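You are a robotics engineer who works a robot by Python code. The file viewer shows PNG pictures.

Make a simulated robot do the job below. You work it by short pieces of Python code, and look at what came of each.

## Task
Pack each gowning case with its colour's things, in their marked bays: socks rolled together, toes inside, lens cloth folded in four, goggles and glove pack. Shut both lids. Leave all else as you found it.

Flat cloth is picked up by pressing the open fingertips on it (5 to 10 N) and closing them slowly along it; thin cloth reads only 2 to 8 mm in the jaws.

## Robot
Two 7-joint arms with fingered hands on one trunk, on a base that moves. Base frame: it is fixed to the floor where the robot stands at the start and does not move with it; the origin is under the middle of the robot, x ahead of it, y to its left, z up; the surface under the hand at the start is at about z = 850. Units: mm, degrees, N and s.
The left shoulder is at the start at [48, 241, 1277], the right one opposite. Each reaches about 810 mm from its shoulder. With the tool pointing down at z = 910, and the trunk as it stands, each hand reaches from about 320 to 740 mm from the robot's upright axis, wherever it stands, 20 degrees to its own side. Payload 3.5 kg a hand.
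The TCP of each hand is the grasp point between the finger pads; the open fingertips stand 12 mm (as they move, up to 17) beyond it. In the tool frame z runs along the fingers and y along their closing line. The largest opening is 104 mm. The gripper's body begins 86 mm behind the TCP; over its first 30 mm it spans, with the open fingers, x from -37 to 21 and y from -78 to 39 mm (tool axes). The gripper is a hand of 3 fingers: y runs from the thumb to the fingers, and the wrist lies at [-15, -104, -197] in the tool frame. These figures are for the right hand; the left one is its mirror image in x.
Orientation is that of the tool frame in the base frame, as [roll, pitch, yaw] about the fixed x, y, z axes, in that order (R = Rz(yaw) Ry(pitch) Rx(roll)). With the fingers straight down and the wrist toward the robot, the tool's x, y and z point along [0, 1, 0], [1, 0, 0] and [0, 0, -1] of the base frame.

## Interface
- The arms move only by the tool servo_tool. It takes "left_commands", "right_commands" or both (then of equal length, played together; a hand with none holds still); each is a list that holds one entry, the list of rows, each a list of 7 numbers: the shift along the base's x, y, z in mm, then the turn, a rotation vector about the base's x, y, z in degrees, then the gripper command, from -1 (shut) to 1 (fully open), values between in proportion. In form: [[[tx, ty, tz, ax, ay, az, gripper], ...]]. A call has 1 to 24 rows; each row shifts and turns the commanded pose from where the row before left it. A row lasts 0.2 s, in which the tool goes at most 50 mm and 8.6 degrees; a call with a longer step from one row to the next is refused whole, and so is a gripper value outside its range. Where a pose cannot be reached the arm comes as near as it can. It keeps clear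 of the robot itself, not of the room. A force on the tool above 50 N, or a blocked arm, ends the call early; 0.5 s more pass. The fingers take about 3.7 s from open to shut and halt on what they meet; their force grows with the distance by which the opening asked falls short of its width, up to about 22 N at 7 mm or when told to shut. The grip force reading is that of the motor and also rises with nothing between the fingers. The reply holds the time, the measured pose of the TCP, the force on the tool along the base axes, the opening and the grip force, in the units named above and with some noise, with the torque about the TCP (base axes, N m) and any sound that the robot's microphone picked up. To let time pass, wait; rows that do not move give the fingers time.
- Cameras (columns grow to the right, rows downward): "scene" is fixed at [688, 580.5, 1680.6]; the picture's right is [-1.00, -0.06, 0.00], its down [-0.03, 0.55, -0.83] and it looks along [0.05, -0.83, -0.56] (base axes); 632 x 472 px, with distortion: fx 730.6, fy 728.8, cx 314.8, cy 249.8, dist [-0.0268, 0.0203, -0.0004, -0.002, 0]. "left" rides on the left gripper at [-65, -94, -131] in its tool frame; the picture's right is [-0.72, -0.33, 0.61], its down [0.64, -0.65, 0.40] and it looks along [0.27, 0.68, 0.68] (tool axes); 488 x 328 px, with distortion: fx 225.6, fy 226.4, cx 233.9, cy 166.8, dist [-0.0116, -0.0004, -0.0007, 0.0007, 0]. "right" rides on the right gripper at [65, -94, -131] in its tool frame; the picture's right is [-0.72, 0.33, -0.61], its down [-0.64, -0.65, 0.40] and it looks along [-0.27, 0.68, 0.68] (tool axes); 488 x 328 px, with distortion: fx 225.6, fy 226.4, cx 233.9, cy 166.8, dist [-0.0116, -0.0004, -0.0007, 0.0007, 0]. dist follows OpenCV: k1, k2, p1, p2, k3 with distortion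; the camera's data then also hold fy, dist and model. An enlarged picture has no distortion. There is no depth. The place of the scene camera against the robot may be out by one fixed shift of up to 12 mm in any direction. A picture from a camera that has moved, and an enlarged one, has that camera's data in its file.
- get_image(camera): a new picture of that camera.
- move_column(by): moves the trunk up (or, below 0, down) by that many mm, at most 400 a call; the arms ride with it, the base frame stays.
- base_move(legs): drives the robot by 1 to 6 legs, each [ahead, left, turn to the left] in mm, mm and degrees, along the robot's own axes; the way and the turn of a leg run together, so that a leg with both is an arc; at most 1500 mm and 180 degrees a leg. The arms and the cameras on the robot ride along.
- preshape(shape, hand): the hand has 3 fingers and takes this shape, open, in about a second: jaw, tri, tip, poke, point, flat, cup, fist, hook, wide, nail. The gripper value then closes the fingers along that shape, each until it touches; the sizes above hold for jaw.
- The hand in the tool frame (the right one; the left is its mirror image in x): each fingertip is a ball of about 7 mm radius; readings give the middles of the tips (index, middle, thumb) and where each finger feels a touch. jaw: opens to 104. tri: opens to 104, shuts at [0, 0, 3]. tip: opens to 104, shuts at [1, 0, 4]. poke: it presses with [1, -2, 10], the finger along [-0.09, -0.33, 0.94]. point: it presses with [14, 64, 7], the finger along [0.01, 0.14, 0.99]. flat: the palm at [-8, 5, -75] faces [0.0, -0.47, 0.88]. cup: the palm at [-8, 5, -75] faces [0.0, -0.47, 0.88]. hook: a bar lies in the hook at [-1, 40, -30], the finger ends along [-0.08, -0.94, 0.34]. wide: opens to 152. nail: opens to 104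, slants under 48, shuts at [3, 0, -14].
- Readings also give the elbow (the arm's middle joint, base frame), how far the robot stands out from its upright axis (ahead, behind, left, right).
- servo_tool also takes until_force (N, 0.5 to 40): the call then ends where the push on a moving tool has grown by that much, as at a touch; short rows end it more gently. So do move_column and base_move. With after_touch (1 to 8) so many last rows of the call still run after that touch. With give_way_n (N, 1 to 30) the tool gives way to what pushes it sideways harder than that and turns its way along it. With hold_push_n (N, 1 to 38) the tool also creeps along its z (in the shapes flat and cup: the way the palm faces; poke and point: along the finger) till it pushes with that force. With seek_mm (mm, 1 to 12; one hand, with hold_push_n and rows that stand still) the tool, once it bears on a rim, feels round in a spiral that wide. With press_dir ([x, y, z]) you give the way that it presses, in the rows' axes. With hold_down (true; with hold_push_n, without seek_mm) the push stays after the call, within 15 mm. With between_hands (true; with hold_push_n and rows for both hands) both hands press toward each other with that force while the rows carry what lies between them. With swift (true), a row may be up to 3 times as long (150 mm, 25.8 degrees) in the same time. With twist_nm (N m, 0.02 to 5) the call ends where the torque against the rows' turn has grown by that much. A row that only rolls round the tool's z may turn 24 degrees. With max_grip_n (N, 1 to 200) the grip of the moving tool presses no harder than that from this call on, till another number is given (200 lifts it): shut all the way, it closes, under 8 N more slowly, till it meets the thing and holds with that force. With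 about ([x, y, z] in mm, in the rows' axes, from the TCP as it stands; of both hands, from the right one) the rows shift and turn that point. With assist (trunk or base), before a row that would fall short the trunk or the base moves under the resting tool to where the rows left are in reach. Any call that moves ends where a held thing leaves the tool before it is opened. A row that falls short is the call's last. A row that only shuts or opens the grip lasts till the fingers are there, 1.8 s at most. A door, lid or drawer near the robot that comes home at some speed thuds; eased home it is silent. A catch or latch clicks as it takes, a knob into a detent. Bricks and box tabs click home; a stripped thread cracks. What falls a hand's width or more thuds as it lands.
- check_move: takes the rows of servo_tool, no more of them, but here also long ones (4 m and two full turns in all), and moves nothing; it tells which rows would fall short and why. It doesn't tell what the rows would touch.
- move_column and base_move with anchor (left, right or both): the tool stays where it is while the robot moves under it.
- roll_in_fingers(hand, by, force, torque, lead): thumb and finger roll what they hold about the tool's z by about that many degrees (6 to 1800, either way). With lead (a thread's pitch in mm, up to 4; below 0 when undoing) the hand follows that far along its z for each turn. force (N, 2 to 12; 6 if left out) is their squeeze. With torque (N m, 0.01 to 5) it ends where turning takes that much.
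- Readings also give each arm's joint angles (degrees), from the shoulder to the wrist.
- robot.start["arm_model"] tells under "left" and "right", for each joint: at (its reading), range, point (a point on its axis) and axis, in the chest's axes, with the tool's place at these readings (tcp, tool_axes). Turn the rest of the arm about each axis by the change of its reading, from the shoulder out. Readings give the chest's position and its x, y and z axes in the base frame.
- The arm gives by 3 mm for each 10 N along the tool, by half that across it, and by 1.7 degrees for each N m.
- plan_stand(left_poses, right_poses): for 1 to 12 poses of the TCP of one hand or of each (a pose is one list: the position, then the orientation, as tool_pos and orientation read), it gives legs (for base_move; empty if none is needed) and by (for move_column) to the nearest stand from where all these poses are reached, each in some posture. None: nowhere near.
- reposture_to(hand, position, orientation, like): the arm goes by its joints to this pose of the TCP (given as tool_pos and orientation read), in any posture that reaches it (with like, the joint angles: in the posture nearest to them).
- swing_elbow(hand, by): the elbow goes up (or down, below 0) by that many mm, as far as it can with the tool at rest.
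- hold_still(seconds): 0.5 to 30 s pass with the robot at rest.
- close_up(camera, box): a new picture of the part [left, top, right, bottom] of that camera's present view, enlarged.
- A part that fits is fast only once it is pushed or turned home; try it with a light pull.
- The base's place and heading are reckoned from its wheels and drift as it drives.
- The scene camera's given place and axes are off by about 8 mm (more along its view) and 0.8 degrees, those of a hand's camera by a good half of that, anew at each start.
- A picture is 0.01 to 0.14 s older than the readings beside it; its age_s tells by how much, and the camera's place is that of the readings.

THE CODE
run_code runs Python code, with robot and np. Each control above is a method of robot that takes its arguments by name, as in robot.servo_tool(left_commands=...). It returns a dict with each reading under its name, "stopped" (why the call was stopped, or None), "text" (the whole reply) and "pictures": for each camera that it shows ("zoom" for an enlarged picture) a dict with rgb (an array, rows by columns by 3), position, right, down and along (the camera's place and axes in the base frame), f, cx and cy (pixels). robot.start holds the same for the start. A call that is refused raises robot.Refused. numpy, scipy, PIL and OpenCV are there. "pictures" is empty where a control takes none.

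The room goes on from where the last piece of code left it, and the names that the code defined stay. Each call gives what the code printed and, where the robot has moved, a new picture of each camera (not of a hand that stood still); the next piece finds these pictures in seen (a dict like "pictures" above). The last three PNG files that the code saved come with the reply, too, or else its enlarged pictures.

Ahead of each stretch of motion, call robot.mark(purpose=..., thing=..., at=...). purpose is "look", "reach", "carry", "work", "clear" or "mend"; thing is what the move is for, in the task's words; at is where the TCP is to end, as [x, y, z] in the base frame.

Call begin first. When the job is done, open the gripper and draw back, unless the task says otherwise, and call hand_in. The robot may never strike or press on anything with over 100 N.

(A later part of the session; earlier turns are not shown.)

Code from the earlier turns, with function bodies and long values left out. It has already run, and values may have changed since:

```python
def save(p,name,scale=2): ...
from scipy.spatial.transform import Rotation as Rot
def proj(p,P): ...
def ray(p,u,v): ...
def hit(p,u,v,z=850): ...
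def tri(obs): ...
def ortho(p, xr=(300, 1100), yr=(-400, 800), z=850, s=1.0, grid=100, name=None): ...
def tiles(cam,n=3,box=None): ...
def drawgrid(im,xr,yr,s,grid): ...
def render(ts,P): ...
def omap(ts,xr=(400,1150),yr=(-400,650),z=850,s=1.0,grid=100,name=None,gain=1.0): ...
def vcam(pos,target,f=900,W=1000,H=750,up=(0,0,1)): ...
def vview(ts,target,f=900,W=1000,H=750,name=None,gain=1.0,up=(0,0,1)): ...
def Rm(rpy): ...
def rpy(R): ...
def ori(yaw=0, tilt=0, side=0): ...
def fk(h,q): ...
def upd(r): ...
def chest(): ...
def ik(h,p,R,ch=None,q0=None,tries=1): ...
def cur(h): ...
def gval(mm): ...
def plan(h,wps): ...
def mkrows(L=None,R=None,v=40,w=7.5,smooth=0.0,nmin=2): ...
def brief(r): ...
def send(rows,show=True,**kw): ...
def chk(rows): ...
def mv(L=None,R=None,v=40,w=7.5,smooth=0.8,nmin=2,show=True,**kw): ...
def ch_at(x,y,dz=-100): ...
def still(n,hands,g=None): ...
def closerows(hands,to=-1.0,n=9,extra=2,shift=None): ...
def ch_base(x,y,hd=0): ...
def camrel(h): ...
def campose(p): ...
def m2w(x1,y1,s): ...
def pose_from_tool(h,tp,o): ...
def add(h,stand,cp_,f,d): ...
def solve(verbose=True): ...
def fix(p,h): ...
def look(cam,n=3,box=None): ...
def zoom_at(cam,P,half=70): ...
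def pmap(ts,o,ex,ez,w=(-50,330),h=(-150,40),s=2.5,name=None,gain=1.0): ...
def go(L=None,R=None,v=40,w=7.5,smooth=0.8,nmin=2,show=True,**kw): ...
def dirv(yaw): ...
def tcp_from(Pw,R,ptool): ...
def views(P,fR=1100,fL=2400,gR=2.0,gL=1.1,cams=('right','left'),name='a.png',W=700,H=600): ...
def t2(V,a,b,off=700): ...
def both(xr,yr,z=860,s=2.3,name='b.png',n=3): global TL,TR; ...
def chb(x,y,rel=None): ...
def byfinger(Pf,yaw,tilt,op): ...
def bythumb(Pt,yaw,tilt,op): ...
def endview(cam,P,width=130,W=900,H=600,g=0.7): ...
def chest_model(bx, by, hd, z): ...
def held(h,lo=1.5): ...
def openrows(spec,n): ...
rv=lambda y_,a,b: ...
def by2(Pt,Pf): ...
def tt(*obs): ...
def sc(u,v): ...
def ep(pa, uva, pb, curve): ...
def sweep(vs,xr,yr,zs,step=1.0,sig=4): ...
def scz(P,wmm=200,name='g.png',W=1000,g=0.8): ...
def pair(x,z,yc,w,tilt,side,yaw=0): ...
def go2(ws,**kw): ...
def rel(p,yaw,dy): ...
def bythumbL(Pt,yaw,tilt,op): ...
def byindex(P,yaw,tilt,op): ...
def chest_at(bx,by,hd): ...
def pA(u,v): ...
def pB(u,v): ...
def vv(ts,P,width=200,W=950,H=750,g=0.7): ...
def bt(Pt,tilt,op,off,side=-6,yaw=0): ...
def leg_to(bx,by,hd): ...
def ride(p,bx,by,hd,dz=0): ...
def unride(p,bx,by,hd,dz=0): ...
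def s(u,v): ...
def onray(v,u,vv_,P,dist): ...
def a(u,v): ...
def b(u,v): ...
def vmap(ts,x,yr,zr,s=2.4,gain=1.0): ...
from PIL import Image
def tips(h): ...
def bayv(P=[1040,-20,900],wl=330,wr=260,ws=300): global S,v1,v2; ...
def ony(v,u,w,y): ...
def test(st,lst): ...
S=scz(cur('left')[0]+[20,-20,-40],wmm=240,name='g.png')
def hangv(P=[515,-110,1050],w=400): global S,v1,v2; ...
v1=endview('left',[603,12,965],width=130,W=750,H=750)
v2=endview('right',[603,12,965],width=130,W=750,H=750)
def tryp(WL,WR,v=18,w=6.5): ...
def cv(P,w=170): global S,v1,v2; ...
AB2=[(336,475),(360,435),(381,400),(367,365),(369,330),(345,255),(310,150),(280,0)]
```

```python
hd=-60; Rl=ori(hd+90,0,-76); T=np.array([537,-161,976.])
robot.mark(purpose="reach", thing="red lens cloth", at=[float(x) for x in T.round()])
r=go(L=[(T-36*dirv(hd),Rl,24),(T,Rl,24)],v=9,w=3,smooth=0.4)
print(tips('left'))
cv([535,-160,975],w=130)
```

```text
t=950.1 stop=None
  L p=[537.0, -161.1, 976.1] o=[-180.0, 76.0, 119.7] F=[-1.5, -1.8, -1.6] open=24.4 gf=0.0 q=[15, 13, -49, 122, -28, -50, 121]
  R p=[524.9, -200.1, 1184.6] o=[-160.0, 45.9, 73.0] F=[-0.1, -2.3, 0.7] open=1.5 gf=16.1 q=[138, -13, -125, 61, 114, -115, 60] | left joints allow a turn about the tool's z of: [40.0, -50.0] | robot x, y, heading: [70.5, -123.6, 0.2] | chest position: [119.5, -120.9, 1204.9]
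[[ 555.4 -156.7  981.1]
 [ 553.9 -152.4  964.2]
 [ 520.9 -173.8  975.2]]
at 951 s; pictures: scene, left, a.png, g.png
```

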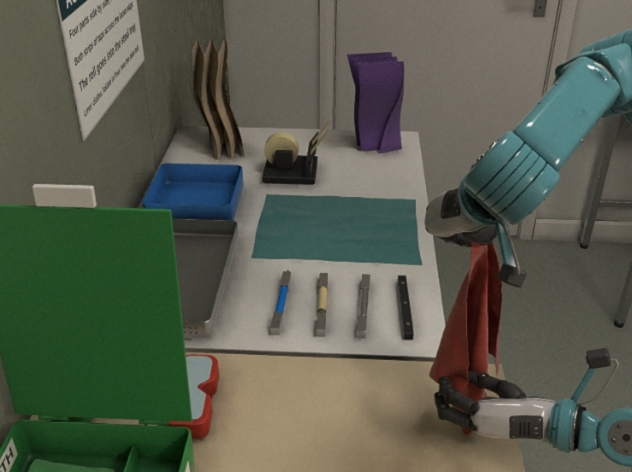

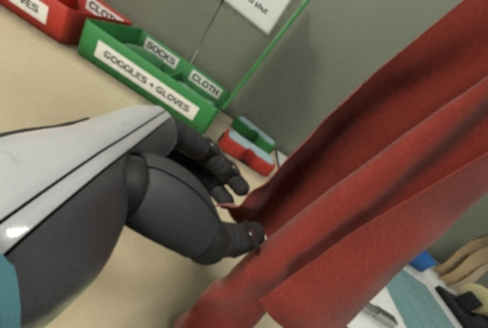

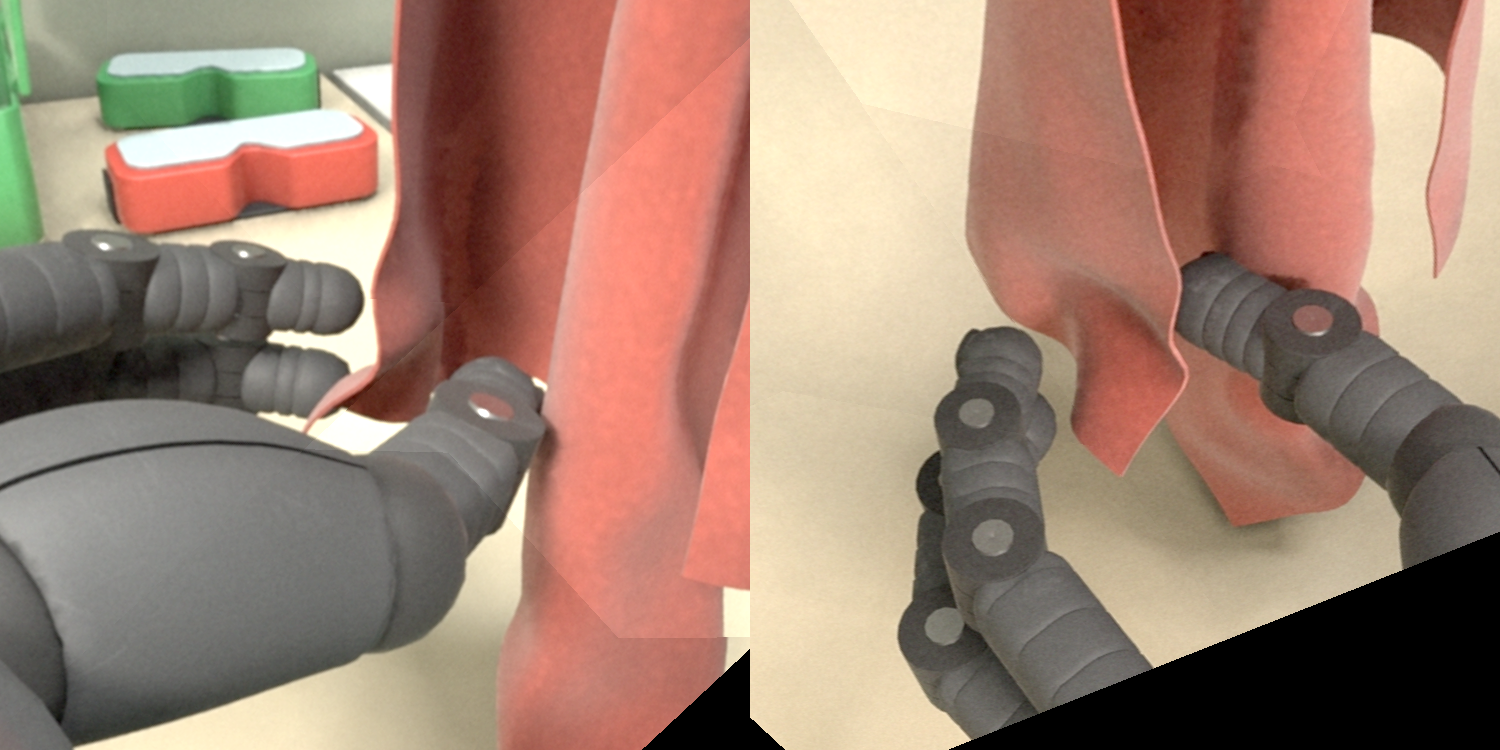

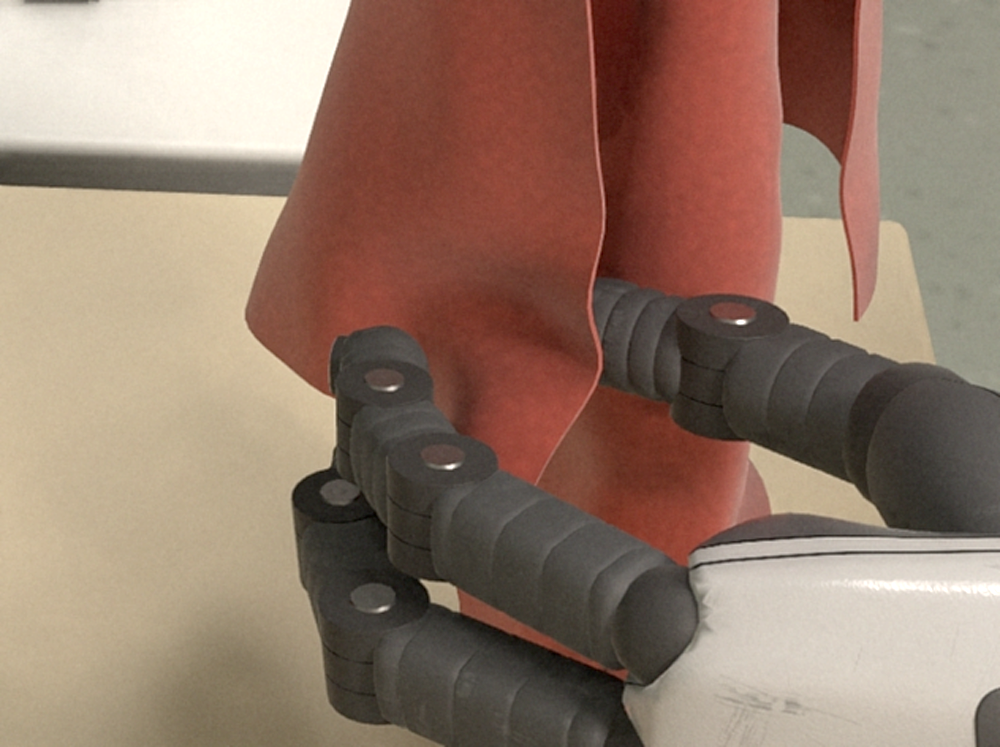

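```python
p,R=cur('left')
An=np.array(tt((v1,304,433),(v2,372,476))[0]); print(An,R.inv().apply(An-p).round(1))
K=np.array(tt((v1,379,365),(v2,436,378))[0]); print(K,R.inv().apply(K-p).round(1))
r=send(closerows(['left'],n=7,extra=2,shift={'left':R.apply([0,0,1.5])}),max_grip_n=16)
cv([535,-160,975],w=130)
```

```text
[ 534.7 -145.8  965.8] [ 13.5   5.6 -11.5]
[ 524.5 -156.5  983.8] [ -5.   -8.6 -11.7]
t=953.5 stop=None
  L p=[537.1, -161.8, 975.1] o=[-180.0, 76.0, 119.7] F=[-1.8, -2.5, -2.2] open=4.0 gf=15.7 q=[15, 13, -49, 122, -29, -49, 122]
  R p=[524.9, -200.0, 1184.6] o=[-160.0, 45.9, 73.0] F=[0.0, -2.3, 0.6] open=1.5 gf=15.4 q=[138, -13, -125, 61, 114, -115, 60] | left_mean force: [-1.88, -2.39, -2.05] | right_mean force: [-0.2, -2.24, 0.56] | left joints allow a turn about the tool's z of: [40.0, -50.0] | robot x, y, heading: [70.5, -123.6, 0.2] | chest position: [119.5, -120.9, 1204.9]
at 956 s; pictures: scene, left, a.png, g.png
```

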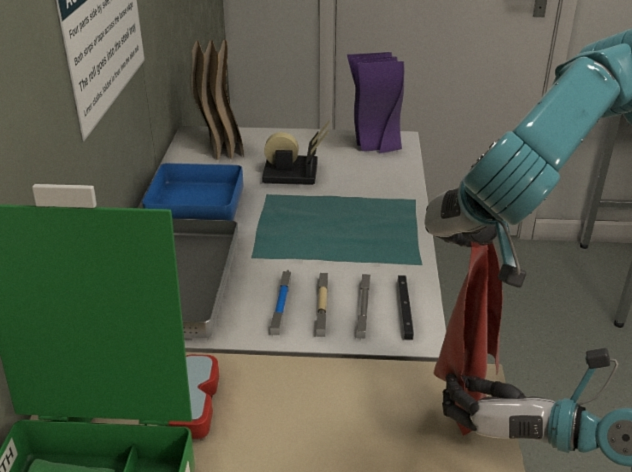

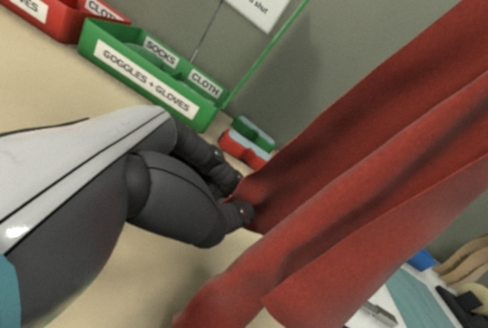

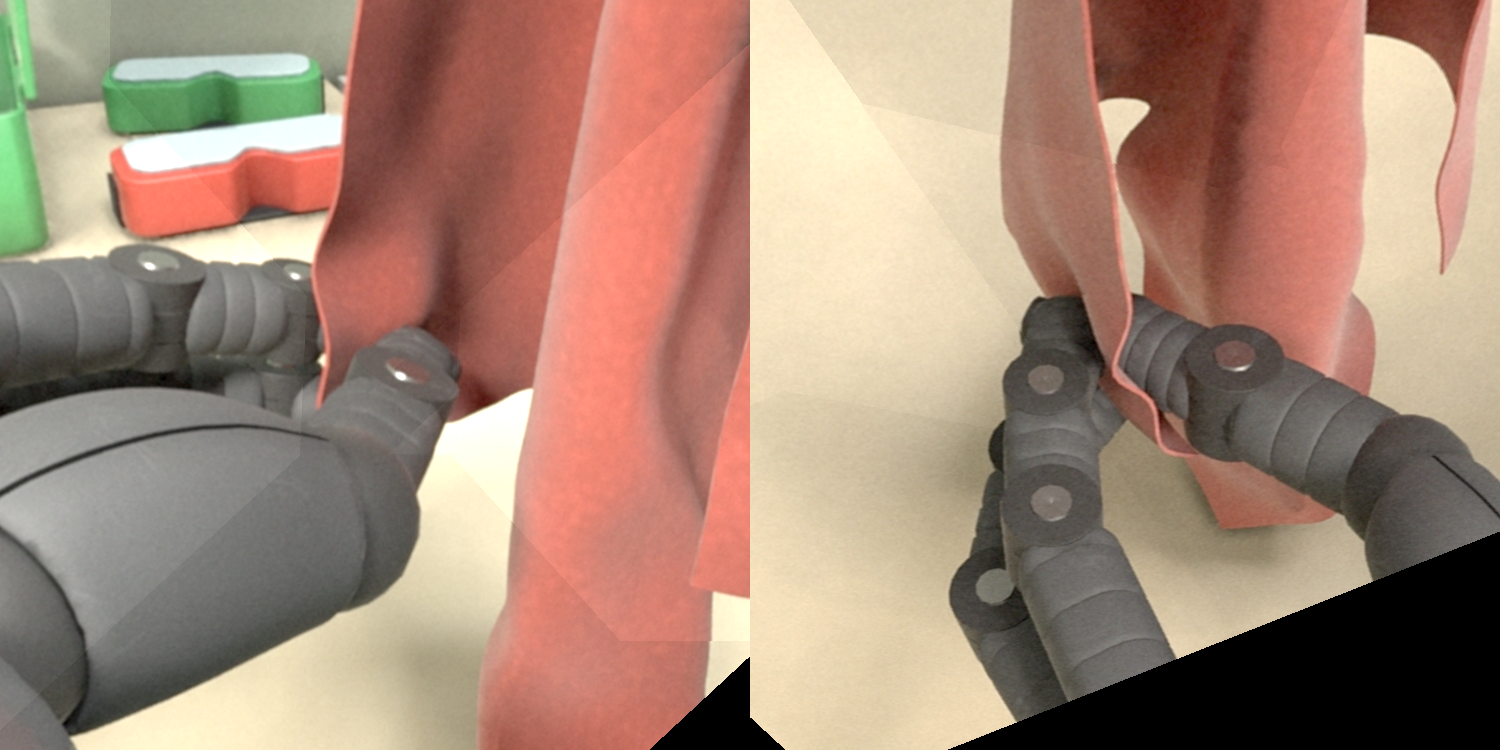

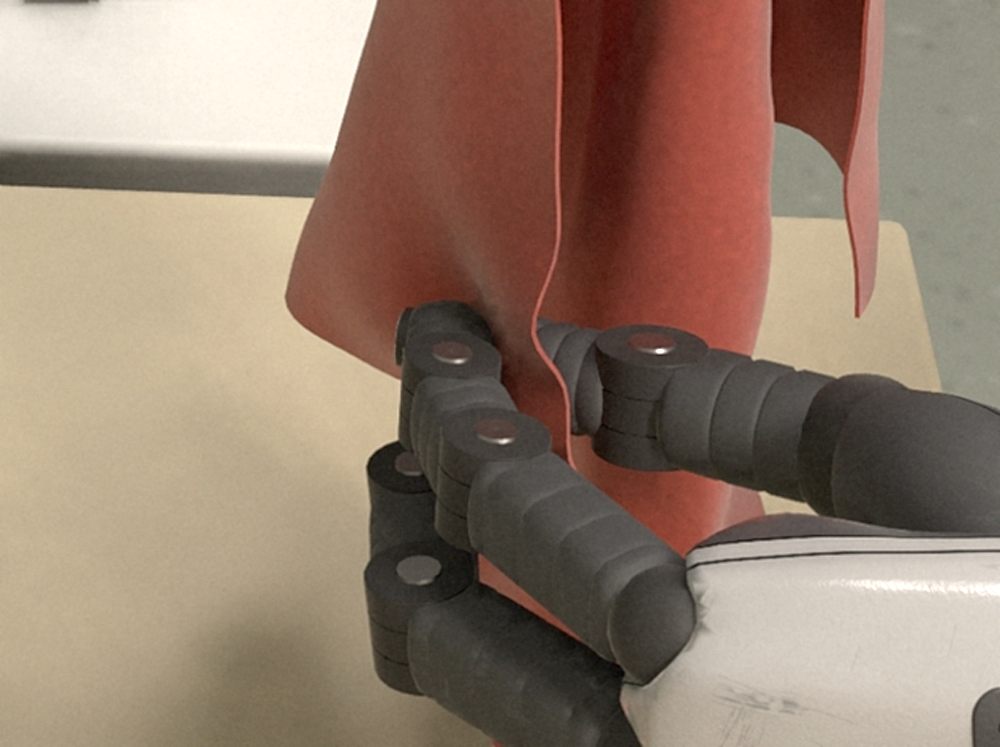

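```python
pl4,pr4=pair(460,1125,-110,204,-16,3)
WR=[(np.array([515,-205,1175.]),ori(-22,-14,-36),0),(np.array([495,-212,1152.]),ori(-10,-14,-18),0),(np.array([475,-213,1135.]),ori(-3,-15,-5),0),pr4]
WL=[(np.array([528,-115,1000.]),ori(12,-2,-62),0),(np.array([502,-55,1040.]),ori(-2,-6,-38),0),(np.array([478,-18,1095.]),ori(-3,-12,-14),0),pl4]
print(pl4[0],pr4[0])
robot.mark(purpose="work", thing="red lens cloth", at=[460,-8,1125])
r=go(L=WL,R=WR,v=18,w=5.5)
upd(robot.hold_still(seconds=1.5))
hangv([460,-110,1010],w=380)
```

```text
[460, -8.0, 1125] [460, -212.0, 1125]
t=959.5 stop=None
  L p=[460.8, -8.6, 1125.4] o=[-164.2, 2.7, 91.1] F=[1.6, -1.1, -0.4] open=3.8 gf=15.9 q=[101, 35, -64, 123, 86, -108, 86]
  R p=[460.2, -211.9, 1125.1] o=[-163.6, -2.8, 89.1] F=[0.9, -0.2, 1.0] open=1.3 gf=16.3 q=[138, 33, -106, 121, 102, -75, 86] | left joints allow a turn about the tool's z of: [190.0, -130.0] | right joints allow a turn about the tool's z of: [130.0, -190.0] | robot x, y, heading: [70.5, -123.6, 0.2] | chest position: [119.5, -121.1, 1205.6]
at 963 s; pictures: scene, right, left, a.png, g.png
```

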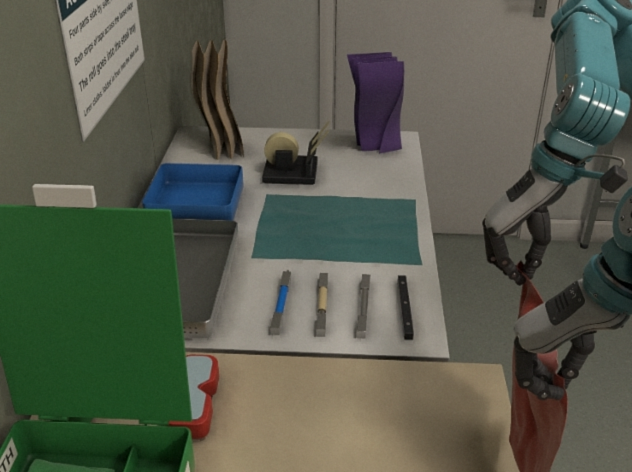

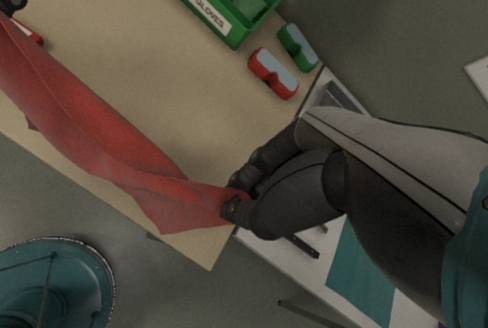

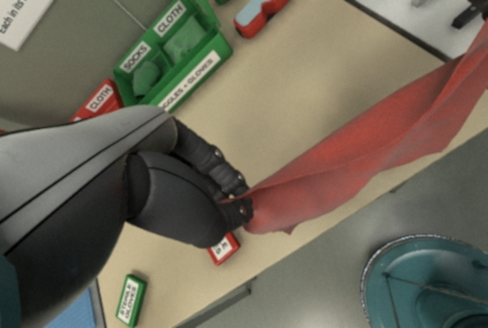

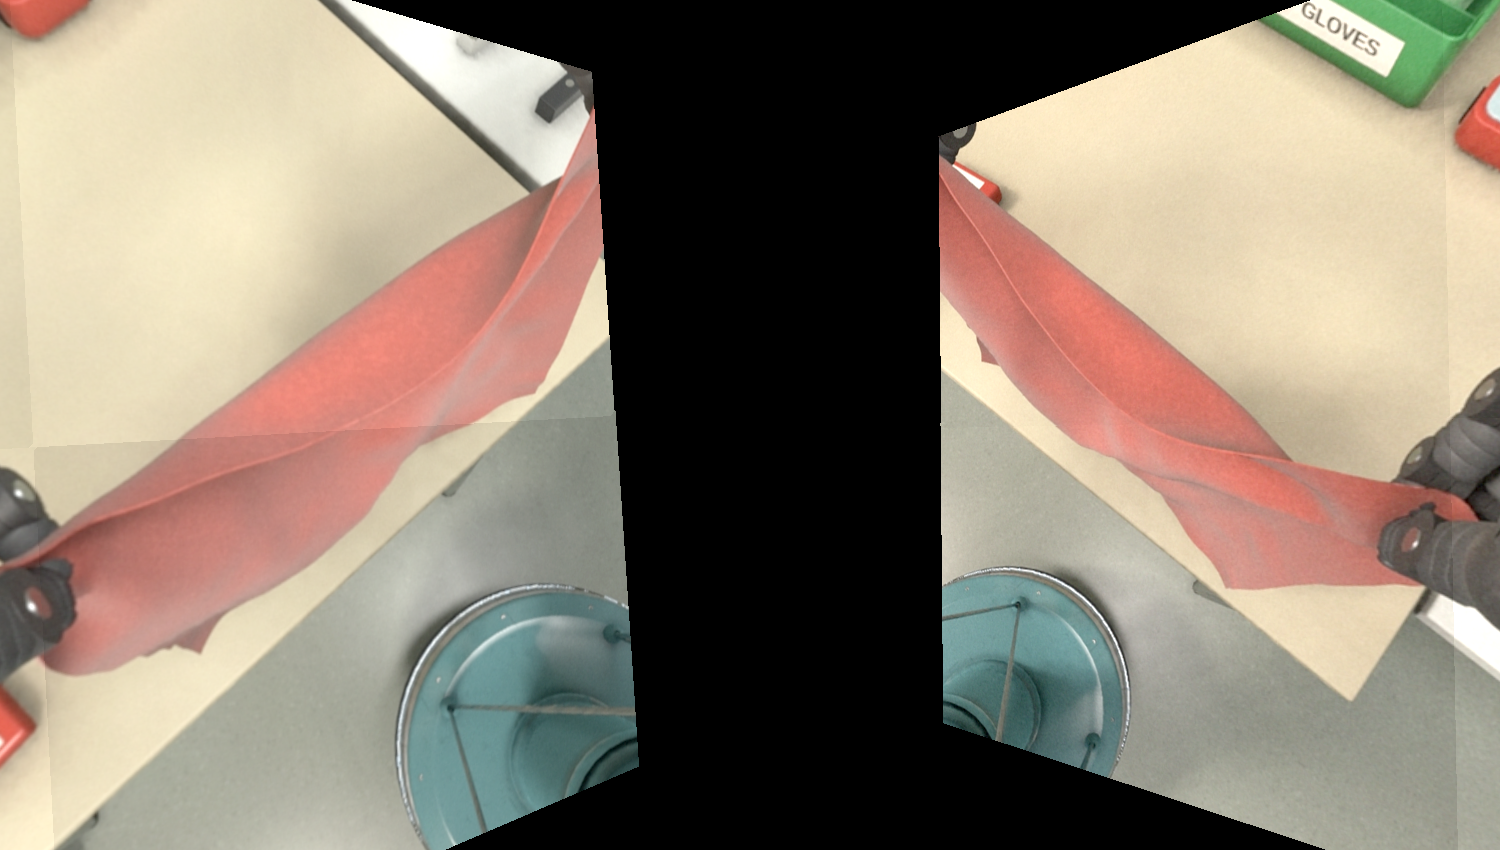

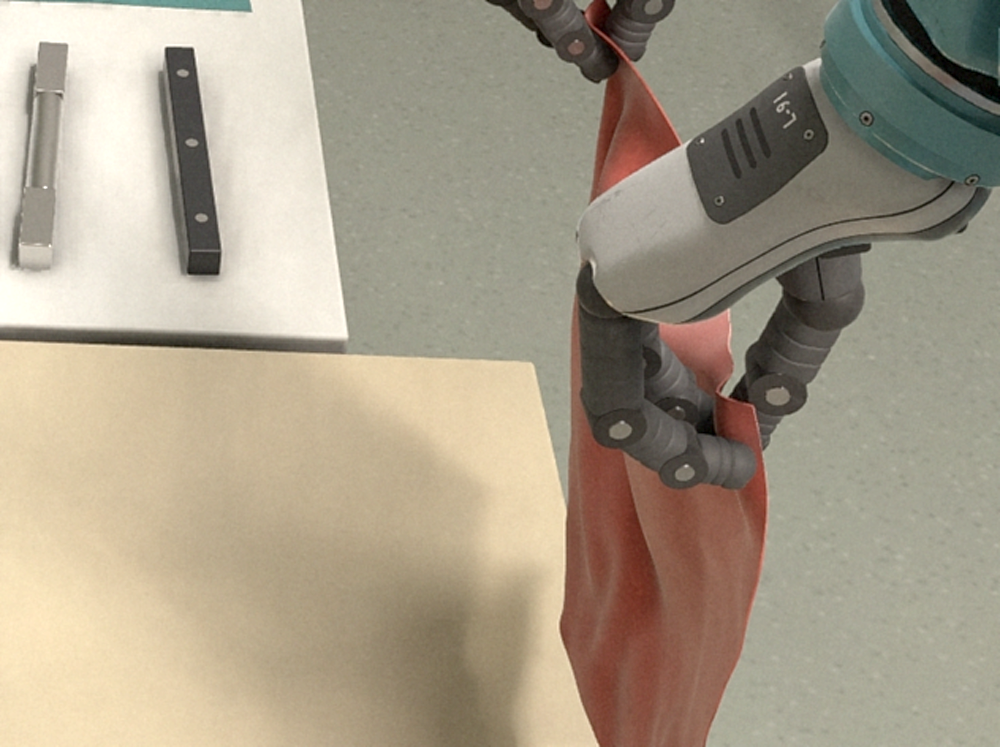

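```python
top2=[(195,180),(240,250),(300,340),(350,395),(410,432),(470,450),(540,460),(620,478),(700,495)]
for uv in [(150,500),(250,465),(350,425),(440,373),(500,310),(540,230)]:
    print(ep(v1,uv,v2,top2))
robot.mark(purpose="work", thing="red lens cloth", at=[402,-5,1030])
r=go2([(420,1115,-110,208,-20,3),(402,1085,-110,210,-22,3),(402,1030,-110,210,-22,3)],v=14,w=4)
hangv([415,-110,930],w=380)
```

```text
(array([ 463.3,  -38.3, 1108.7]), np.float64(0.05))
(array([ 457.2,  -62.2, 1095.7]), np.float64(0.06))
(array([ 474.1, -107.3,  977.4]), np.float64(0.02))
(array([ 440.9, -113.8, 1111. ]), np.float64(1.75))
(array([ 434.8, -121.8, 1145.3]), np.float64(0.56))
(array([ 429.7, -113.6, 1191.1]), np.float64(0.02))
t=965.4 stop=None
  L p=[401.8, -5.0, 1029.8] o=[-157.8, 3.0, 90.9] F=[2.0, -0.9, 0.5] open=3.8 gf=15.8 q=[99, 41, -80, 137, 84, -94, 96]
  R p=[402.2, -215.0, 1029.5] o=[-158.0, -2.7, 88.8] F=[0.9, -0.4, 0.4] open=1.3 gf=16.0 q=[131, 33, -112, 135, 92, -68, 100] | left joints allow a turn about the tool's z of: [250.0, -130.0] | right joints allow a turn about the tool's z of: [130.0, -250.0] | robot x, y, heading: [70.5, -123.6, 0.2] | chest position: [119.8, -120.9, 1204.4]
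at 967 s; pictures: scene, right, left, a.png, g.png
```

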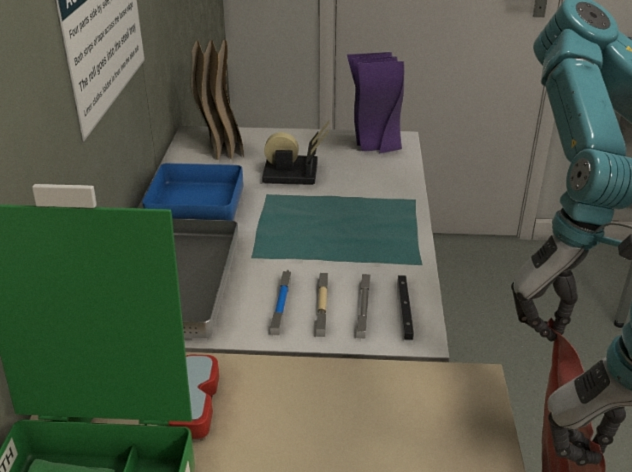

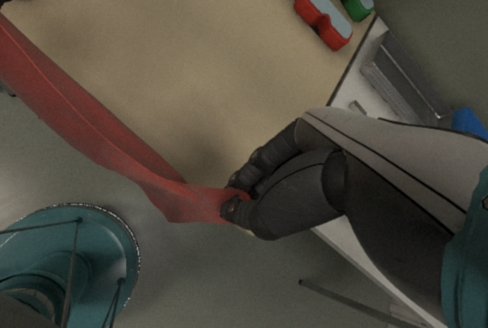

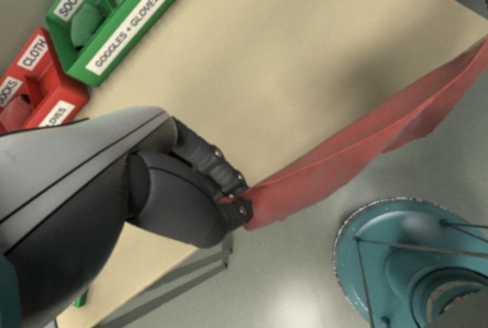

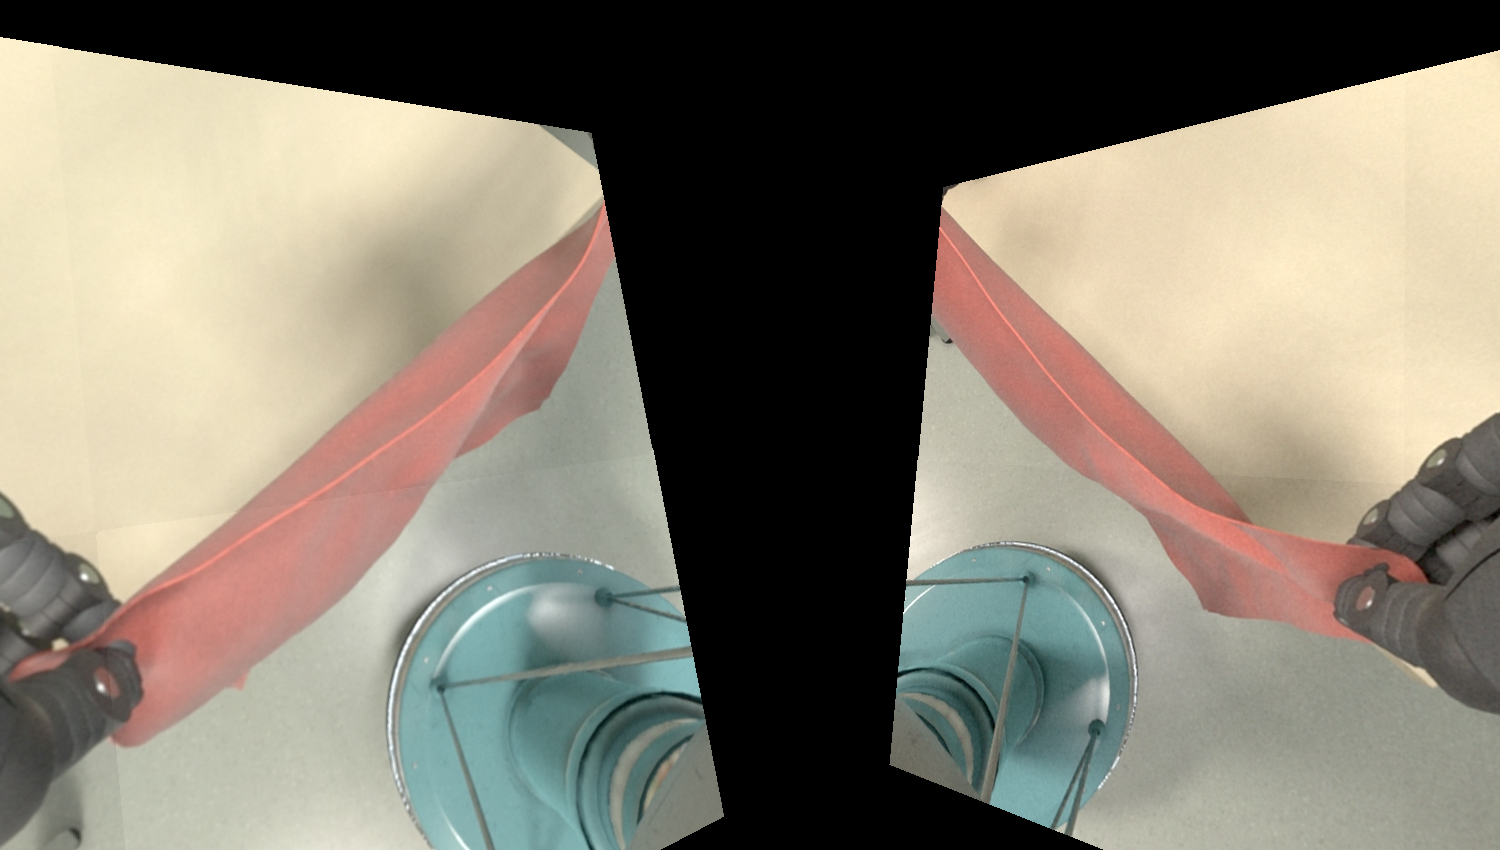

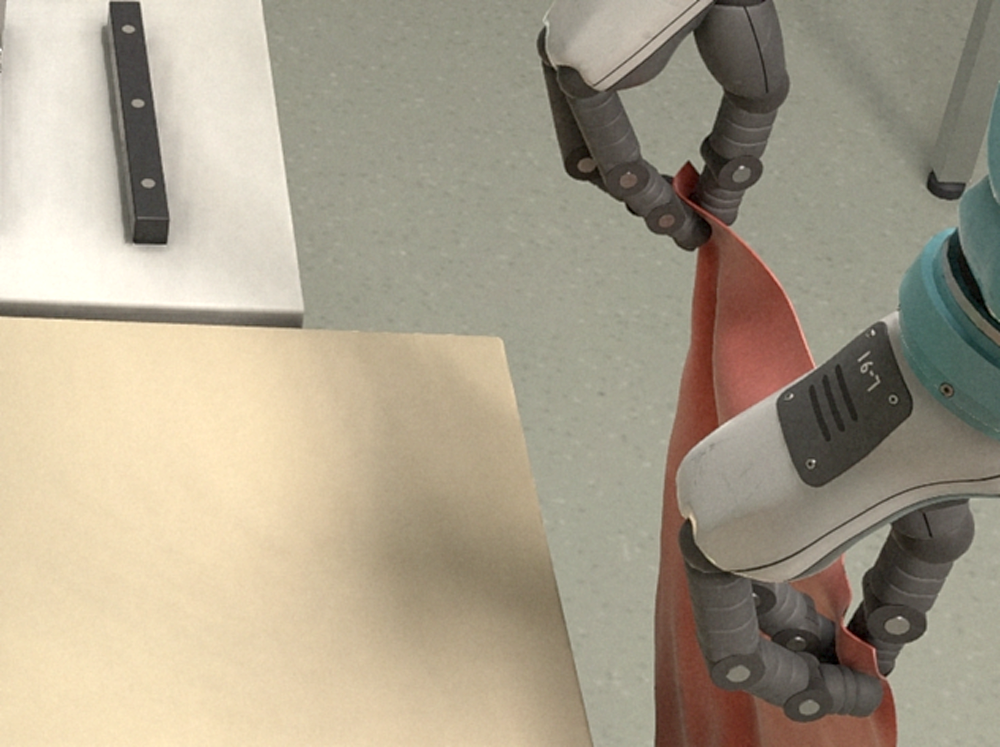

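```python
robot.mark(purpose="work", thing="red lens cloth", at=[690,-4,900])
r=go2([(450,965,-110,212,-20,3),(520,920,-110,213,-15,3),(610,902,-110,213,-8,3),(690,900,-110,213,0,3)],v=15,w=4)
both((420,760),(-260,40),z=852,s=2.0)
S=scz([590,-170,860],wmm=330,name='g.png')
```

```text
t=972.7 stop=None
  L p=[690.3, -2.8, 899.7] o=[-179.7, 2.7, 90.2] F=[0.3, -1.2, -0.7] open=3.4 gf=15.9 q=[85, 27, -92, 83, 47, -61, 69]
  R p=[689.4, -216.2, 899.8] o=[-179.9, -2.9, 90.3] F=[-1.0, 0.9, -0.5] open=1.3 gf=15.6 q=[105, 18, -123, 82, 59, -45, 85] | left joints allow a turn about the tool's z of: [90.0, -80.0] | right joints allow a turn about the tool's z of: [80.0, -30.0] | robot x, y, heading: [70.5, -123.6, 0.2] | chest position: [119.3, -120.8, 1205.8]
at 975 s; pictures: scene, right, left, b.png, g.png
```

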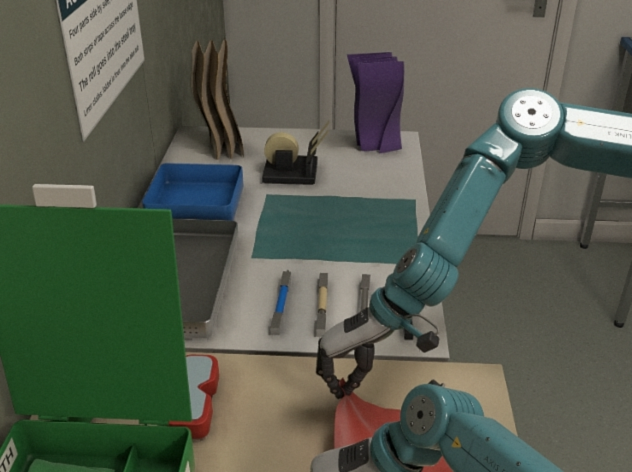

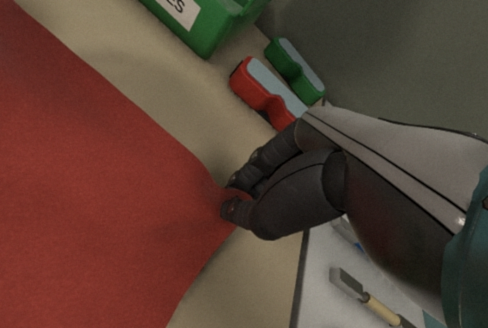

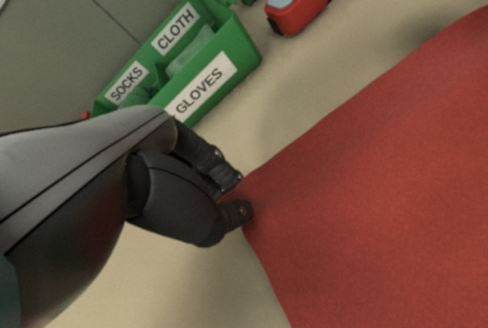

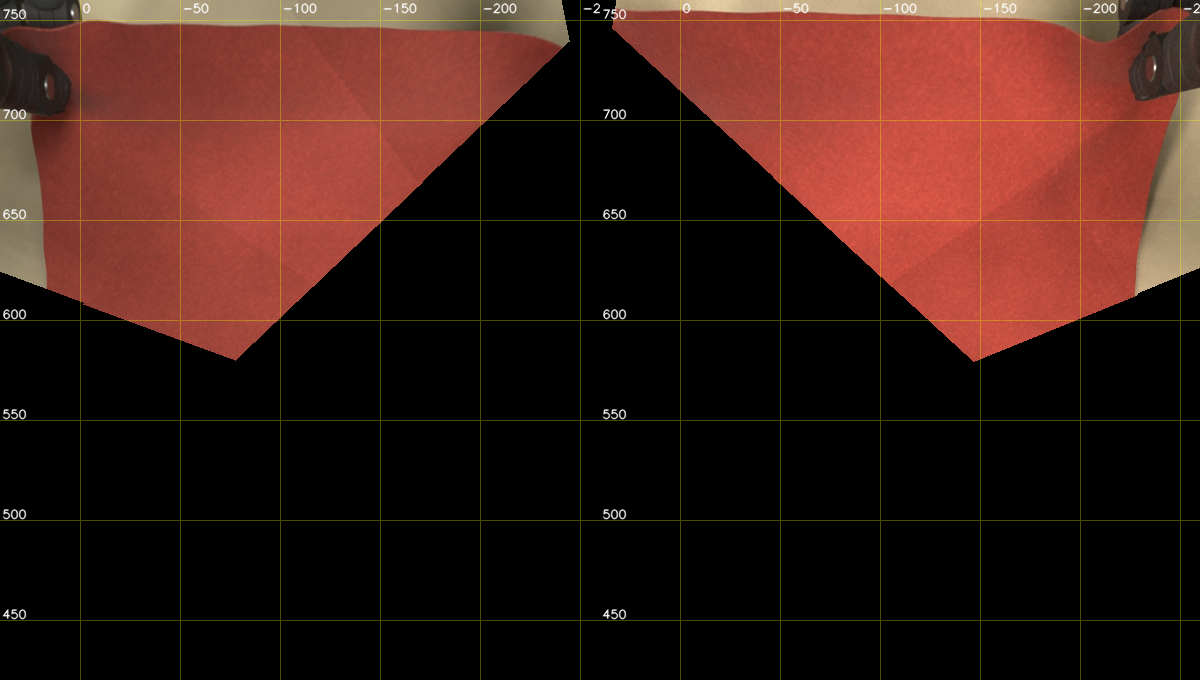

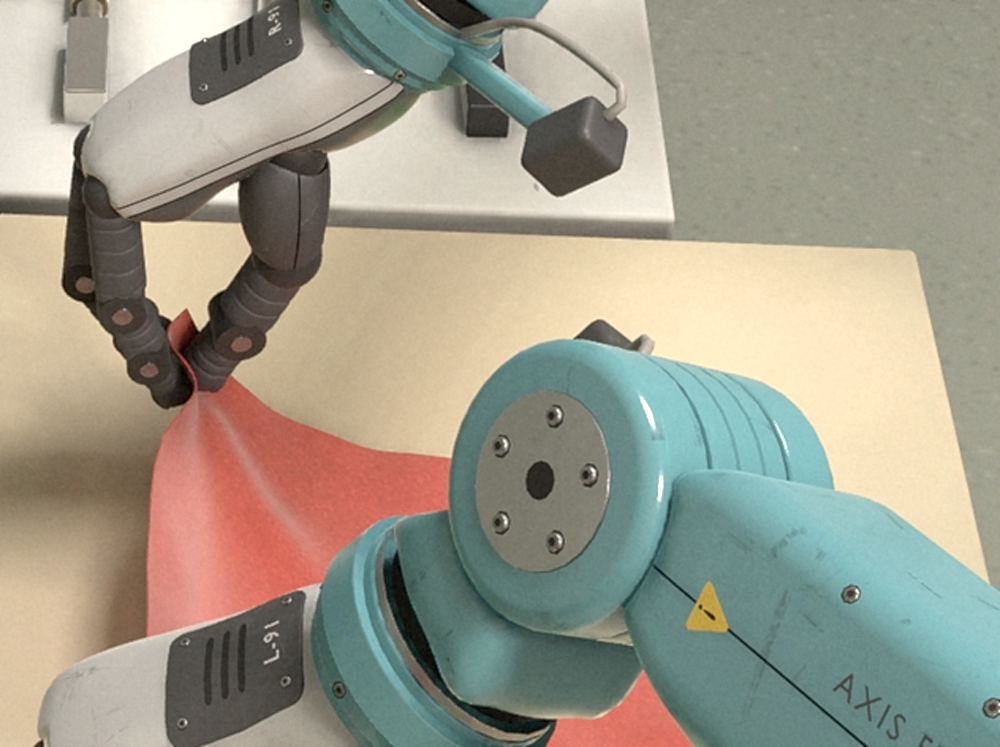

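```python
robot.mark(purpose="work", thing="red lens cloth", at=[545,-4,940])
r=go2([(650,940,-108,213,6,3),(590,955,-107,213,14,3),(545,940,-106,213,22,3)],v=14,w=4)
both((420,680),(-260,40),z=851,s=2.4)
S=scz([540,-170,880],wmm=300,name='g.png')
```

```text
t=977.8 stop=None
  L p=[545.1, -0.0, 940.4] o=[157.9, 2.8, 89.0] F=[-0.3, -1.1, -0.6] open=3.4 gf=16.2 q=[80, 42, -100, 133, 6, -87, 99]
  R p=[545.5, -213.1, 940.4] o=[157.6, -3.1, 91.0] F=[-1.5, 1.8, -0.3] open=1.2 gf=15.6 q=[106, 25, -128, 131, 16, -86, 127] | left joints allow a turn about the tool's z of: [80.0, -70.0] | right joints allow a turn about the tool's z of: [60.0, -360.0] | robot x, y, heading: [70.5, -123.6, 0.2] | chest position: [119.5, -120.9, 1206.2]
at 980 s; pictures: scene, right, left, b.png, g.png
```

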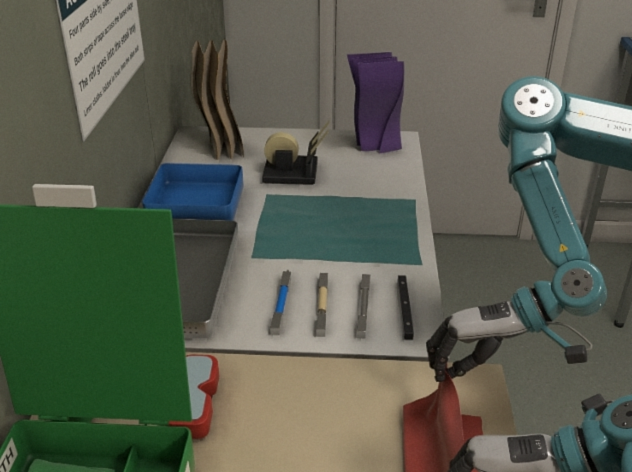

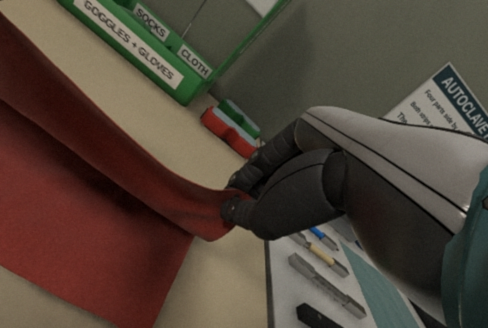

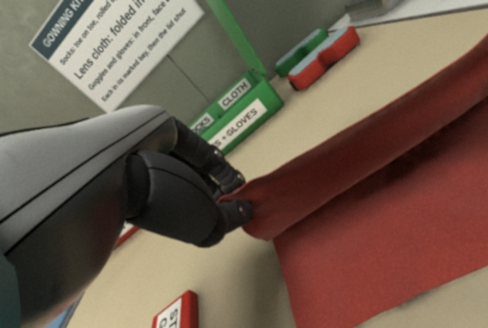

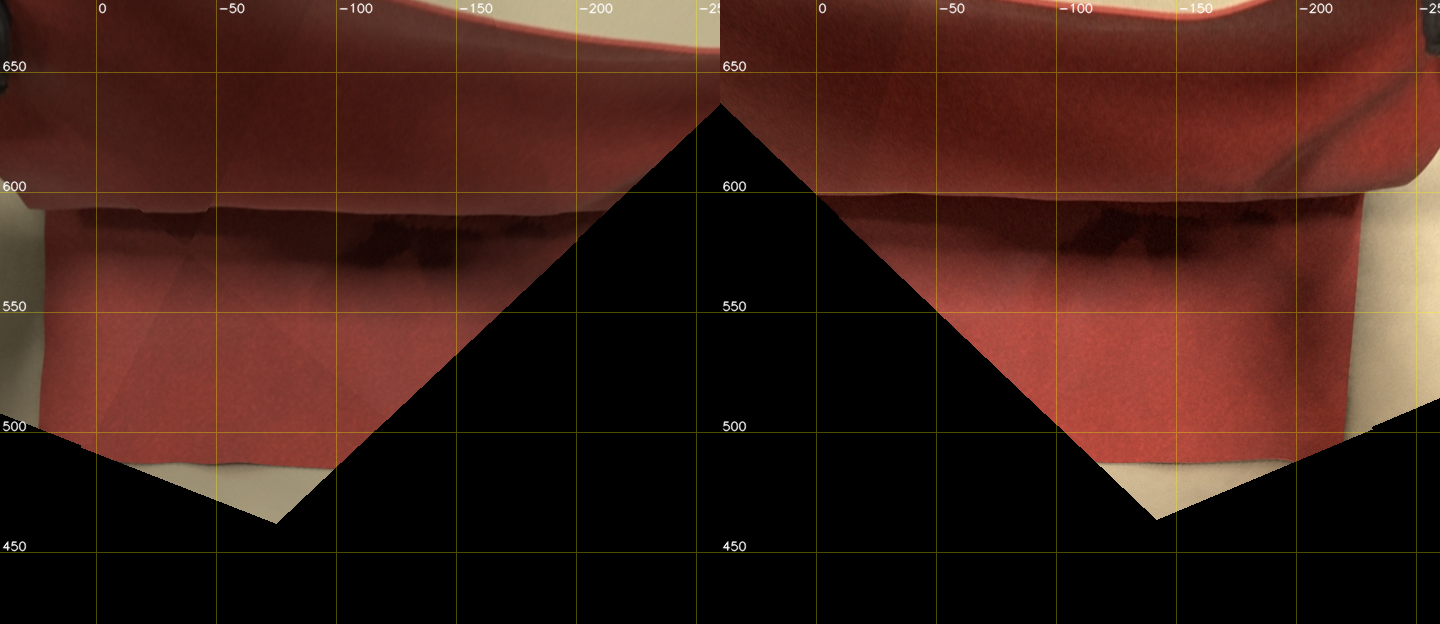

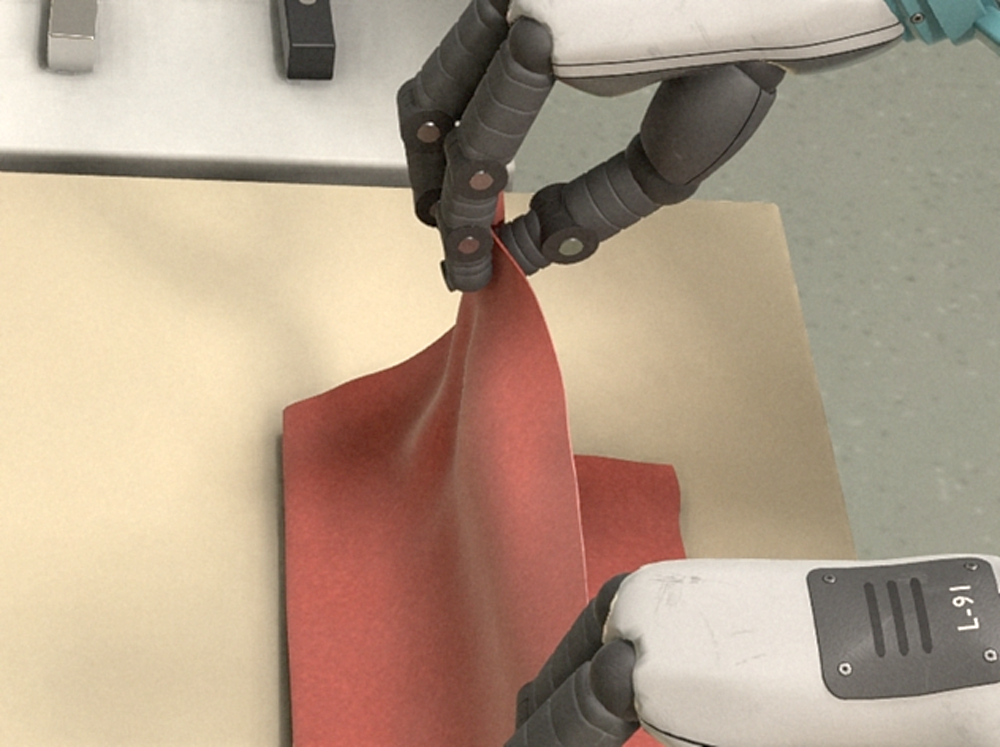

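```python
robot.mark(purpose="work", thing="red lens cloth", at=[508,4,870])
r=go2([(518,907,-103,212,28,3),(509,883,-102,212,33,3),(508,870,-102,212,35,3)],v=10,w=4)
print(tips('left'),tips('right'))
both((440,660),(-260,60),z=853,s=2.2)
S=scz([540,-190,865],wmm=220,name='g.png')
```

```text
t=982.7 stop=None
  L p=[507.6, 4.0, 870.0] o=[144.8, 2.4, 87.9] F=[-0.8, -2.2, -0.5] open=3.4 gf=15.7 q=[65, 39, -114, 129, -29, -93, 109]
  R p=[507.7, -208.1, 869.8] o=[145.2, -2.2, 91.5] F=[-2.8, 1.6, 0.0] open=1.2 gf=15.7 q=[80, 23, -129, 126, -15, -104, 124] | left joints allow a turn about the tool's z of: [100.0, -90.0] | right joints allow a turn about the tool's z of: [80.0, -110.0] | robot x, y, heading: [70.5, -123.6, 0.2] | chest position: [119.4, -120.8, 1205.6]
[[515.   -3.1 871.8]
 [512.3  14.6 869.7]
 [505.8   3.4 868.9]] [[ 515.4 -201.4  870.1]
 [ 512.9 -218.4  870.7]
 [ 506.3 -208.3  867.7]]
at 985 s; pictures: scene, right, left, b.png, g.png
```

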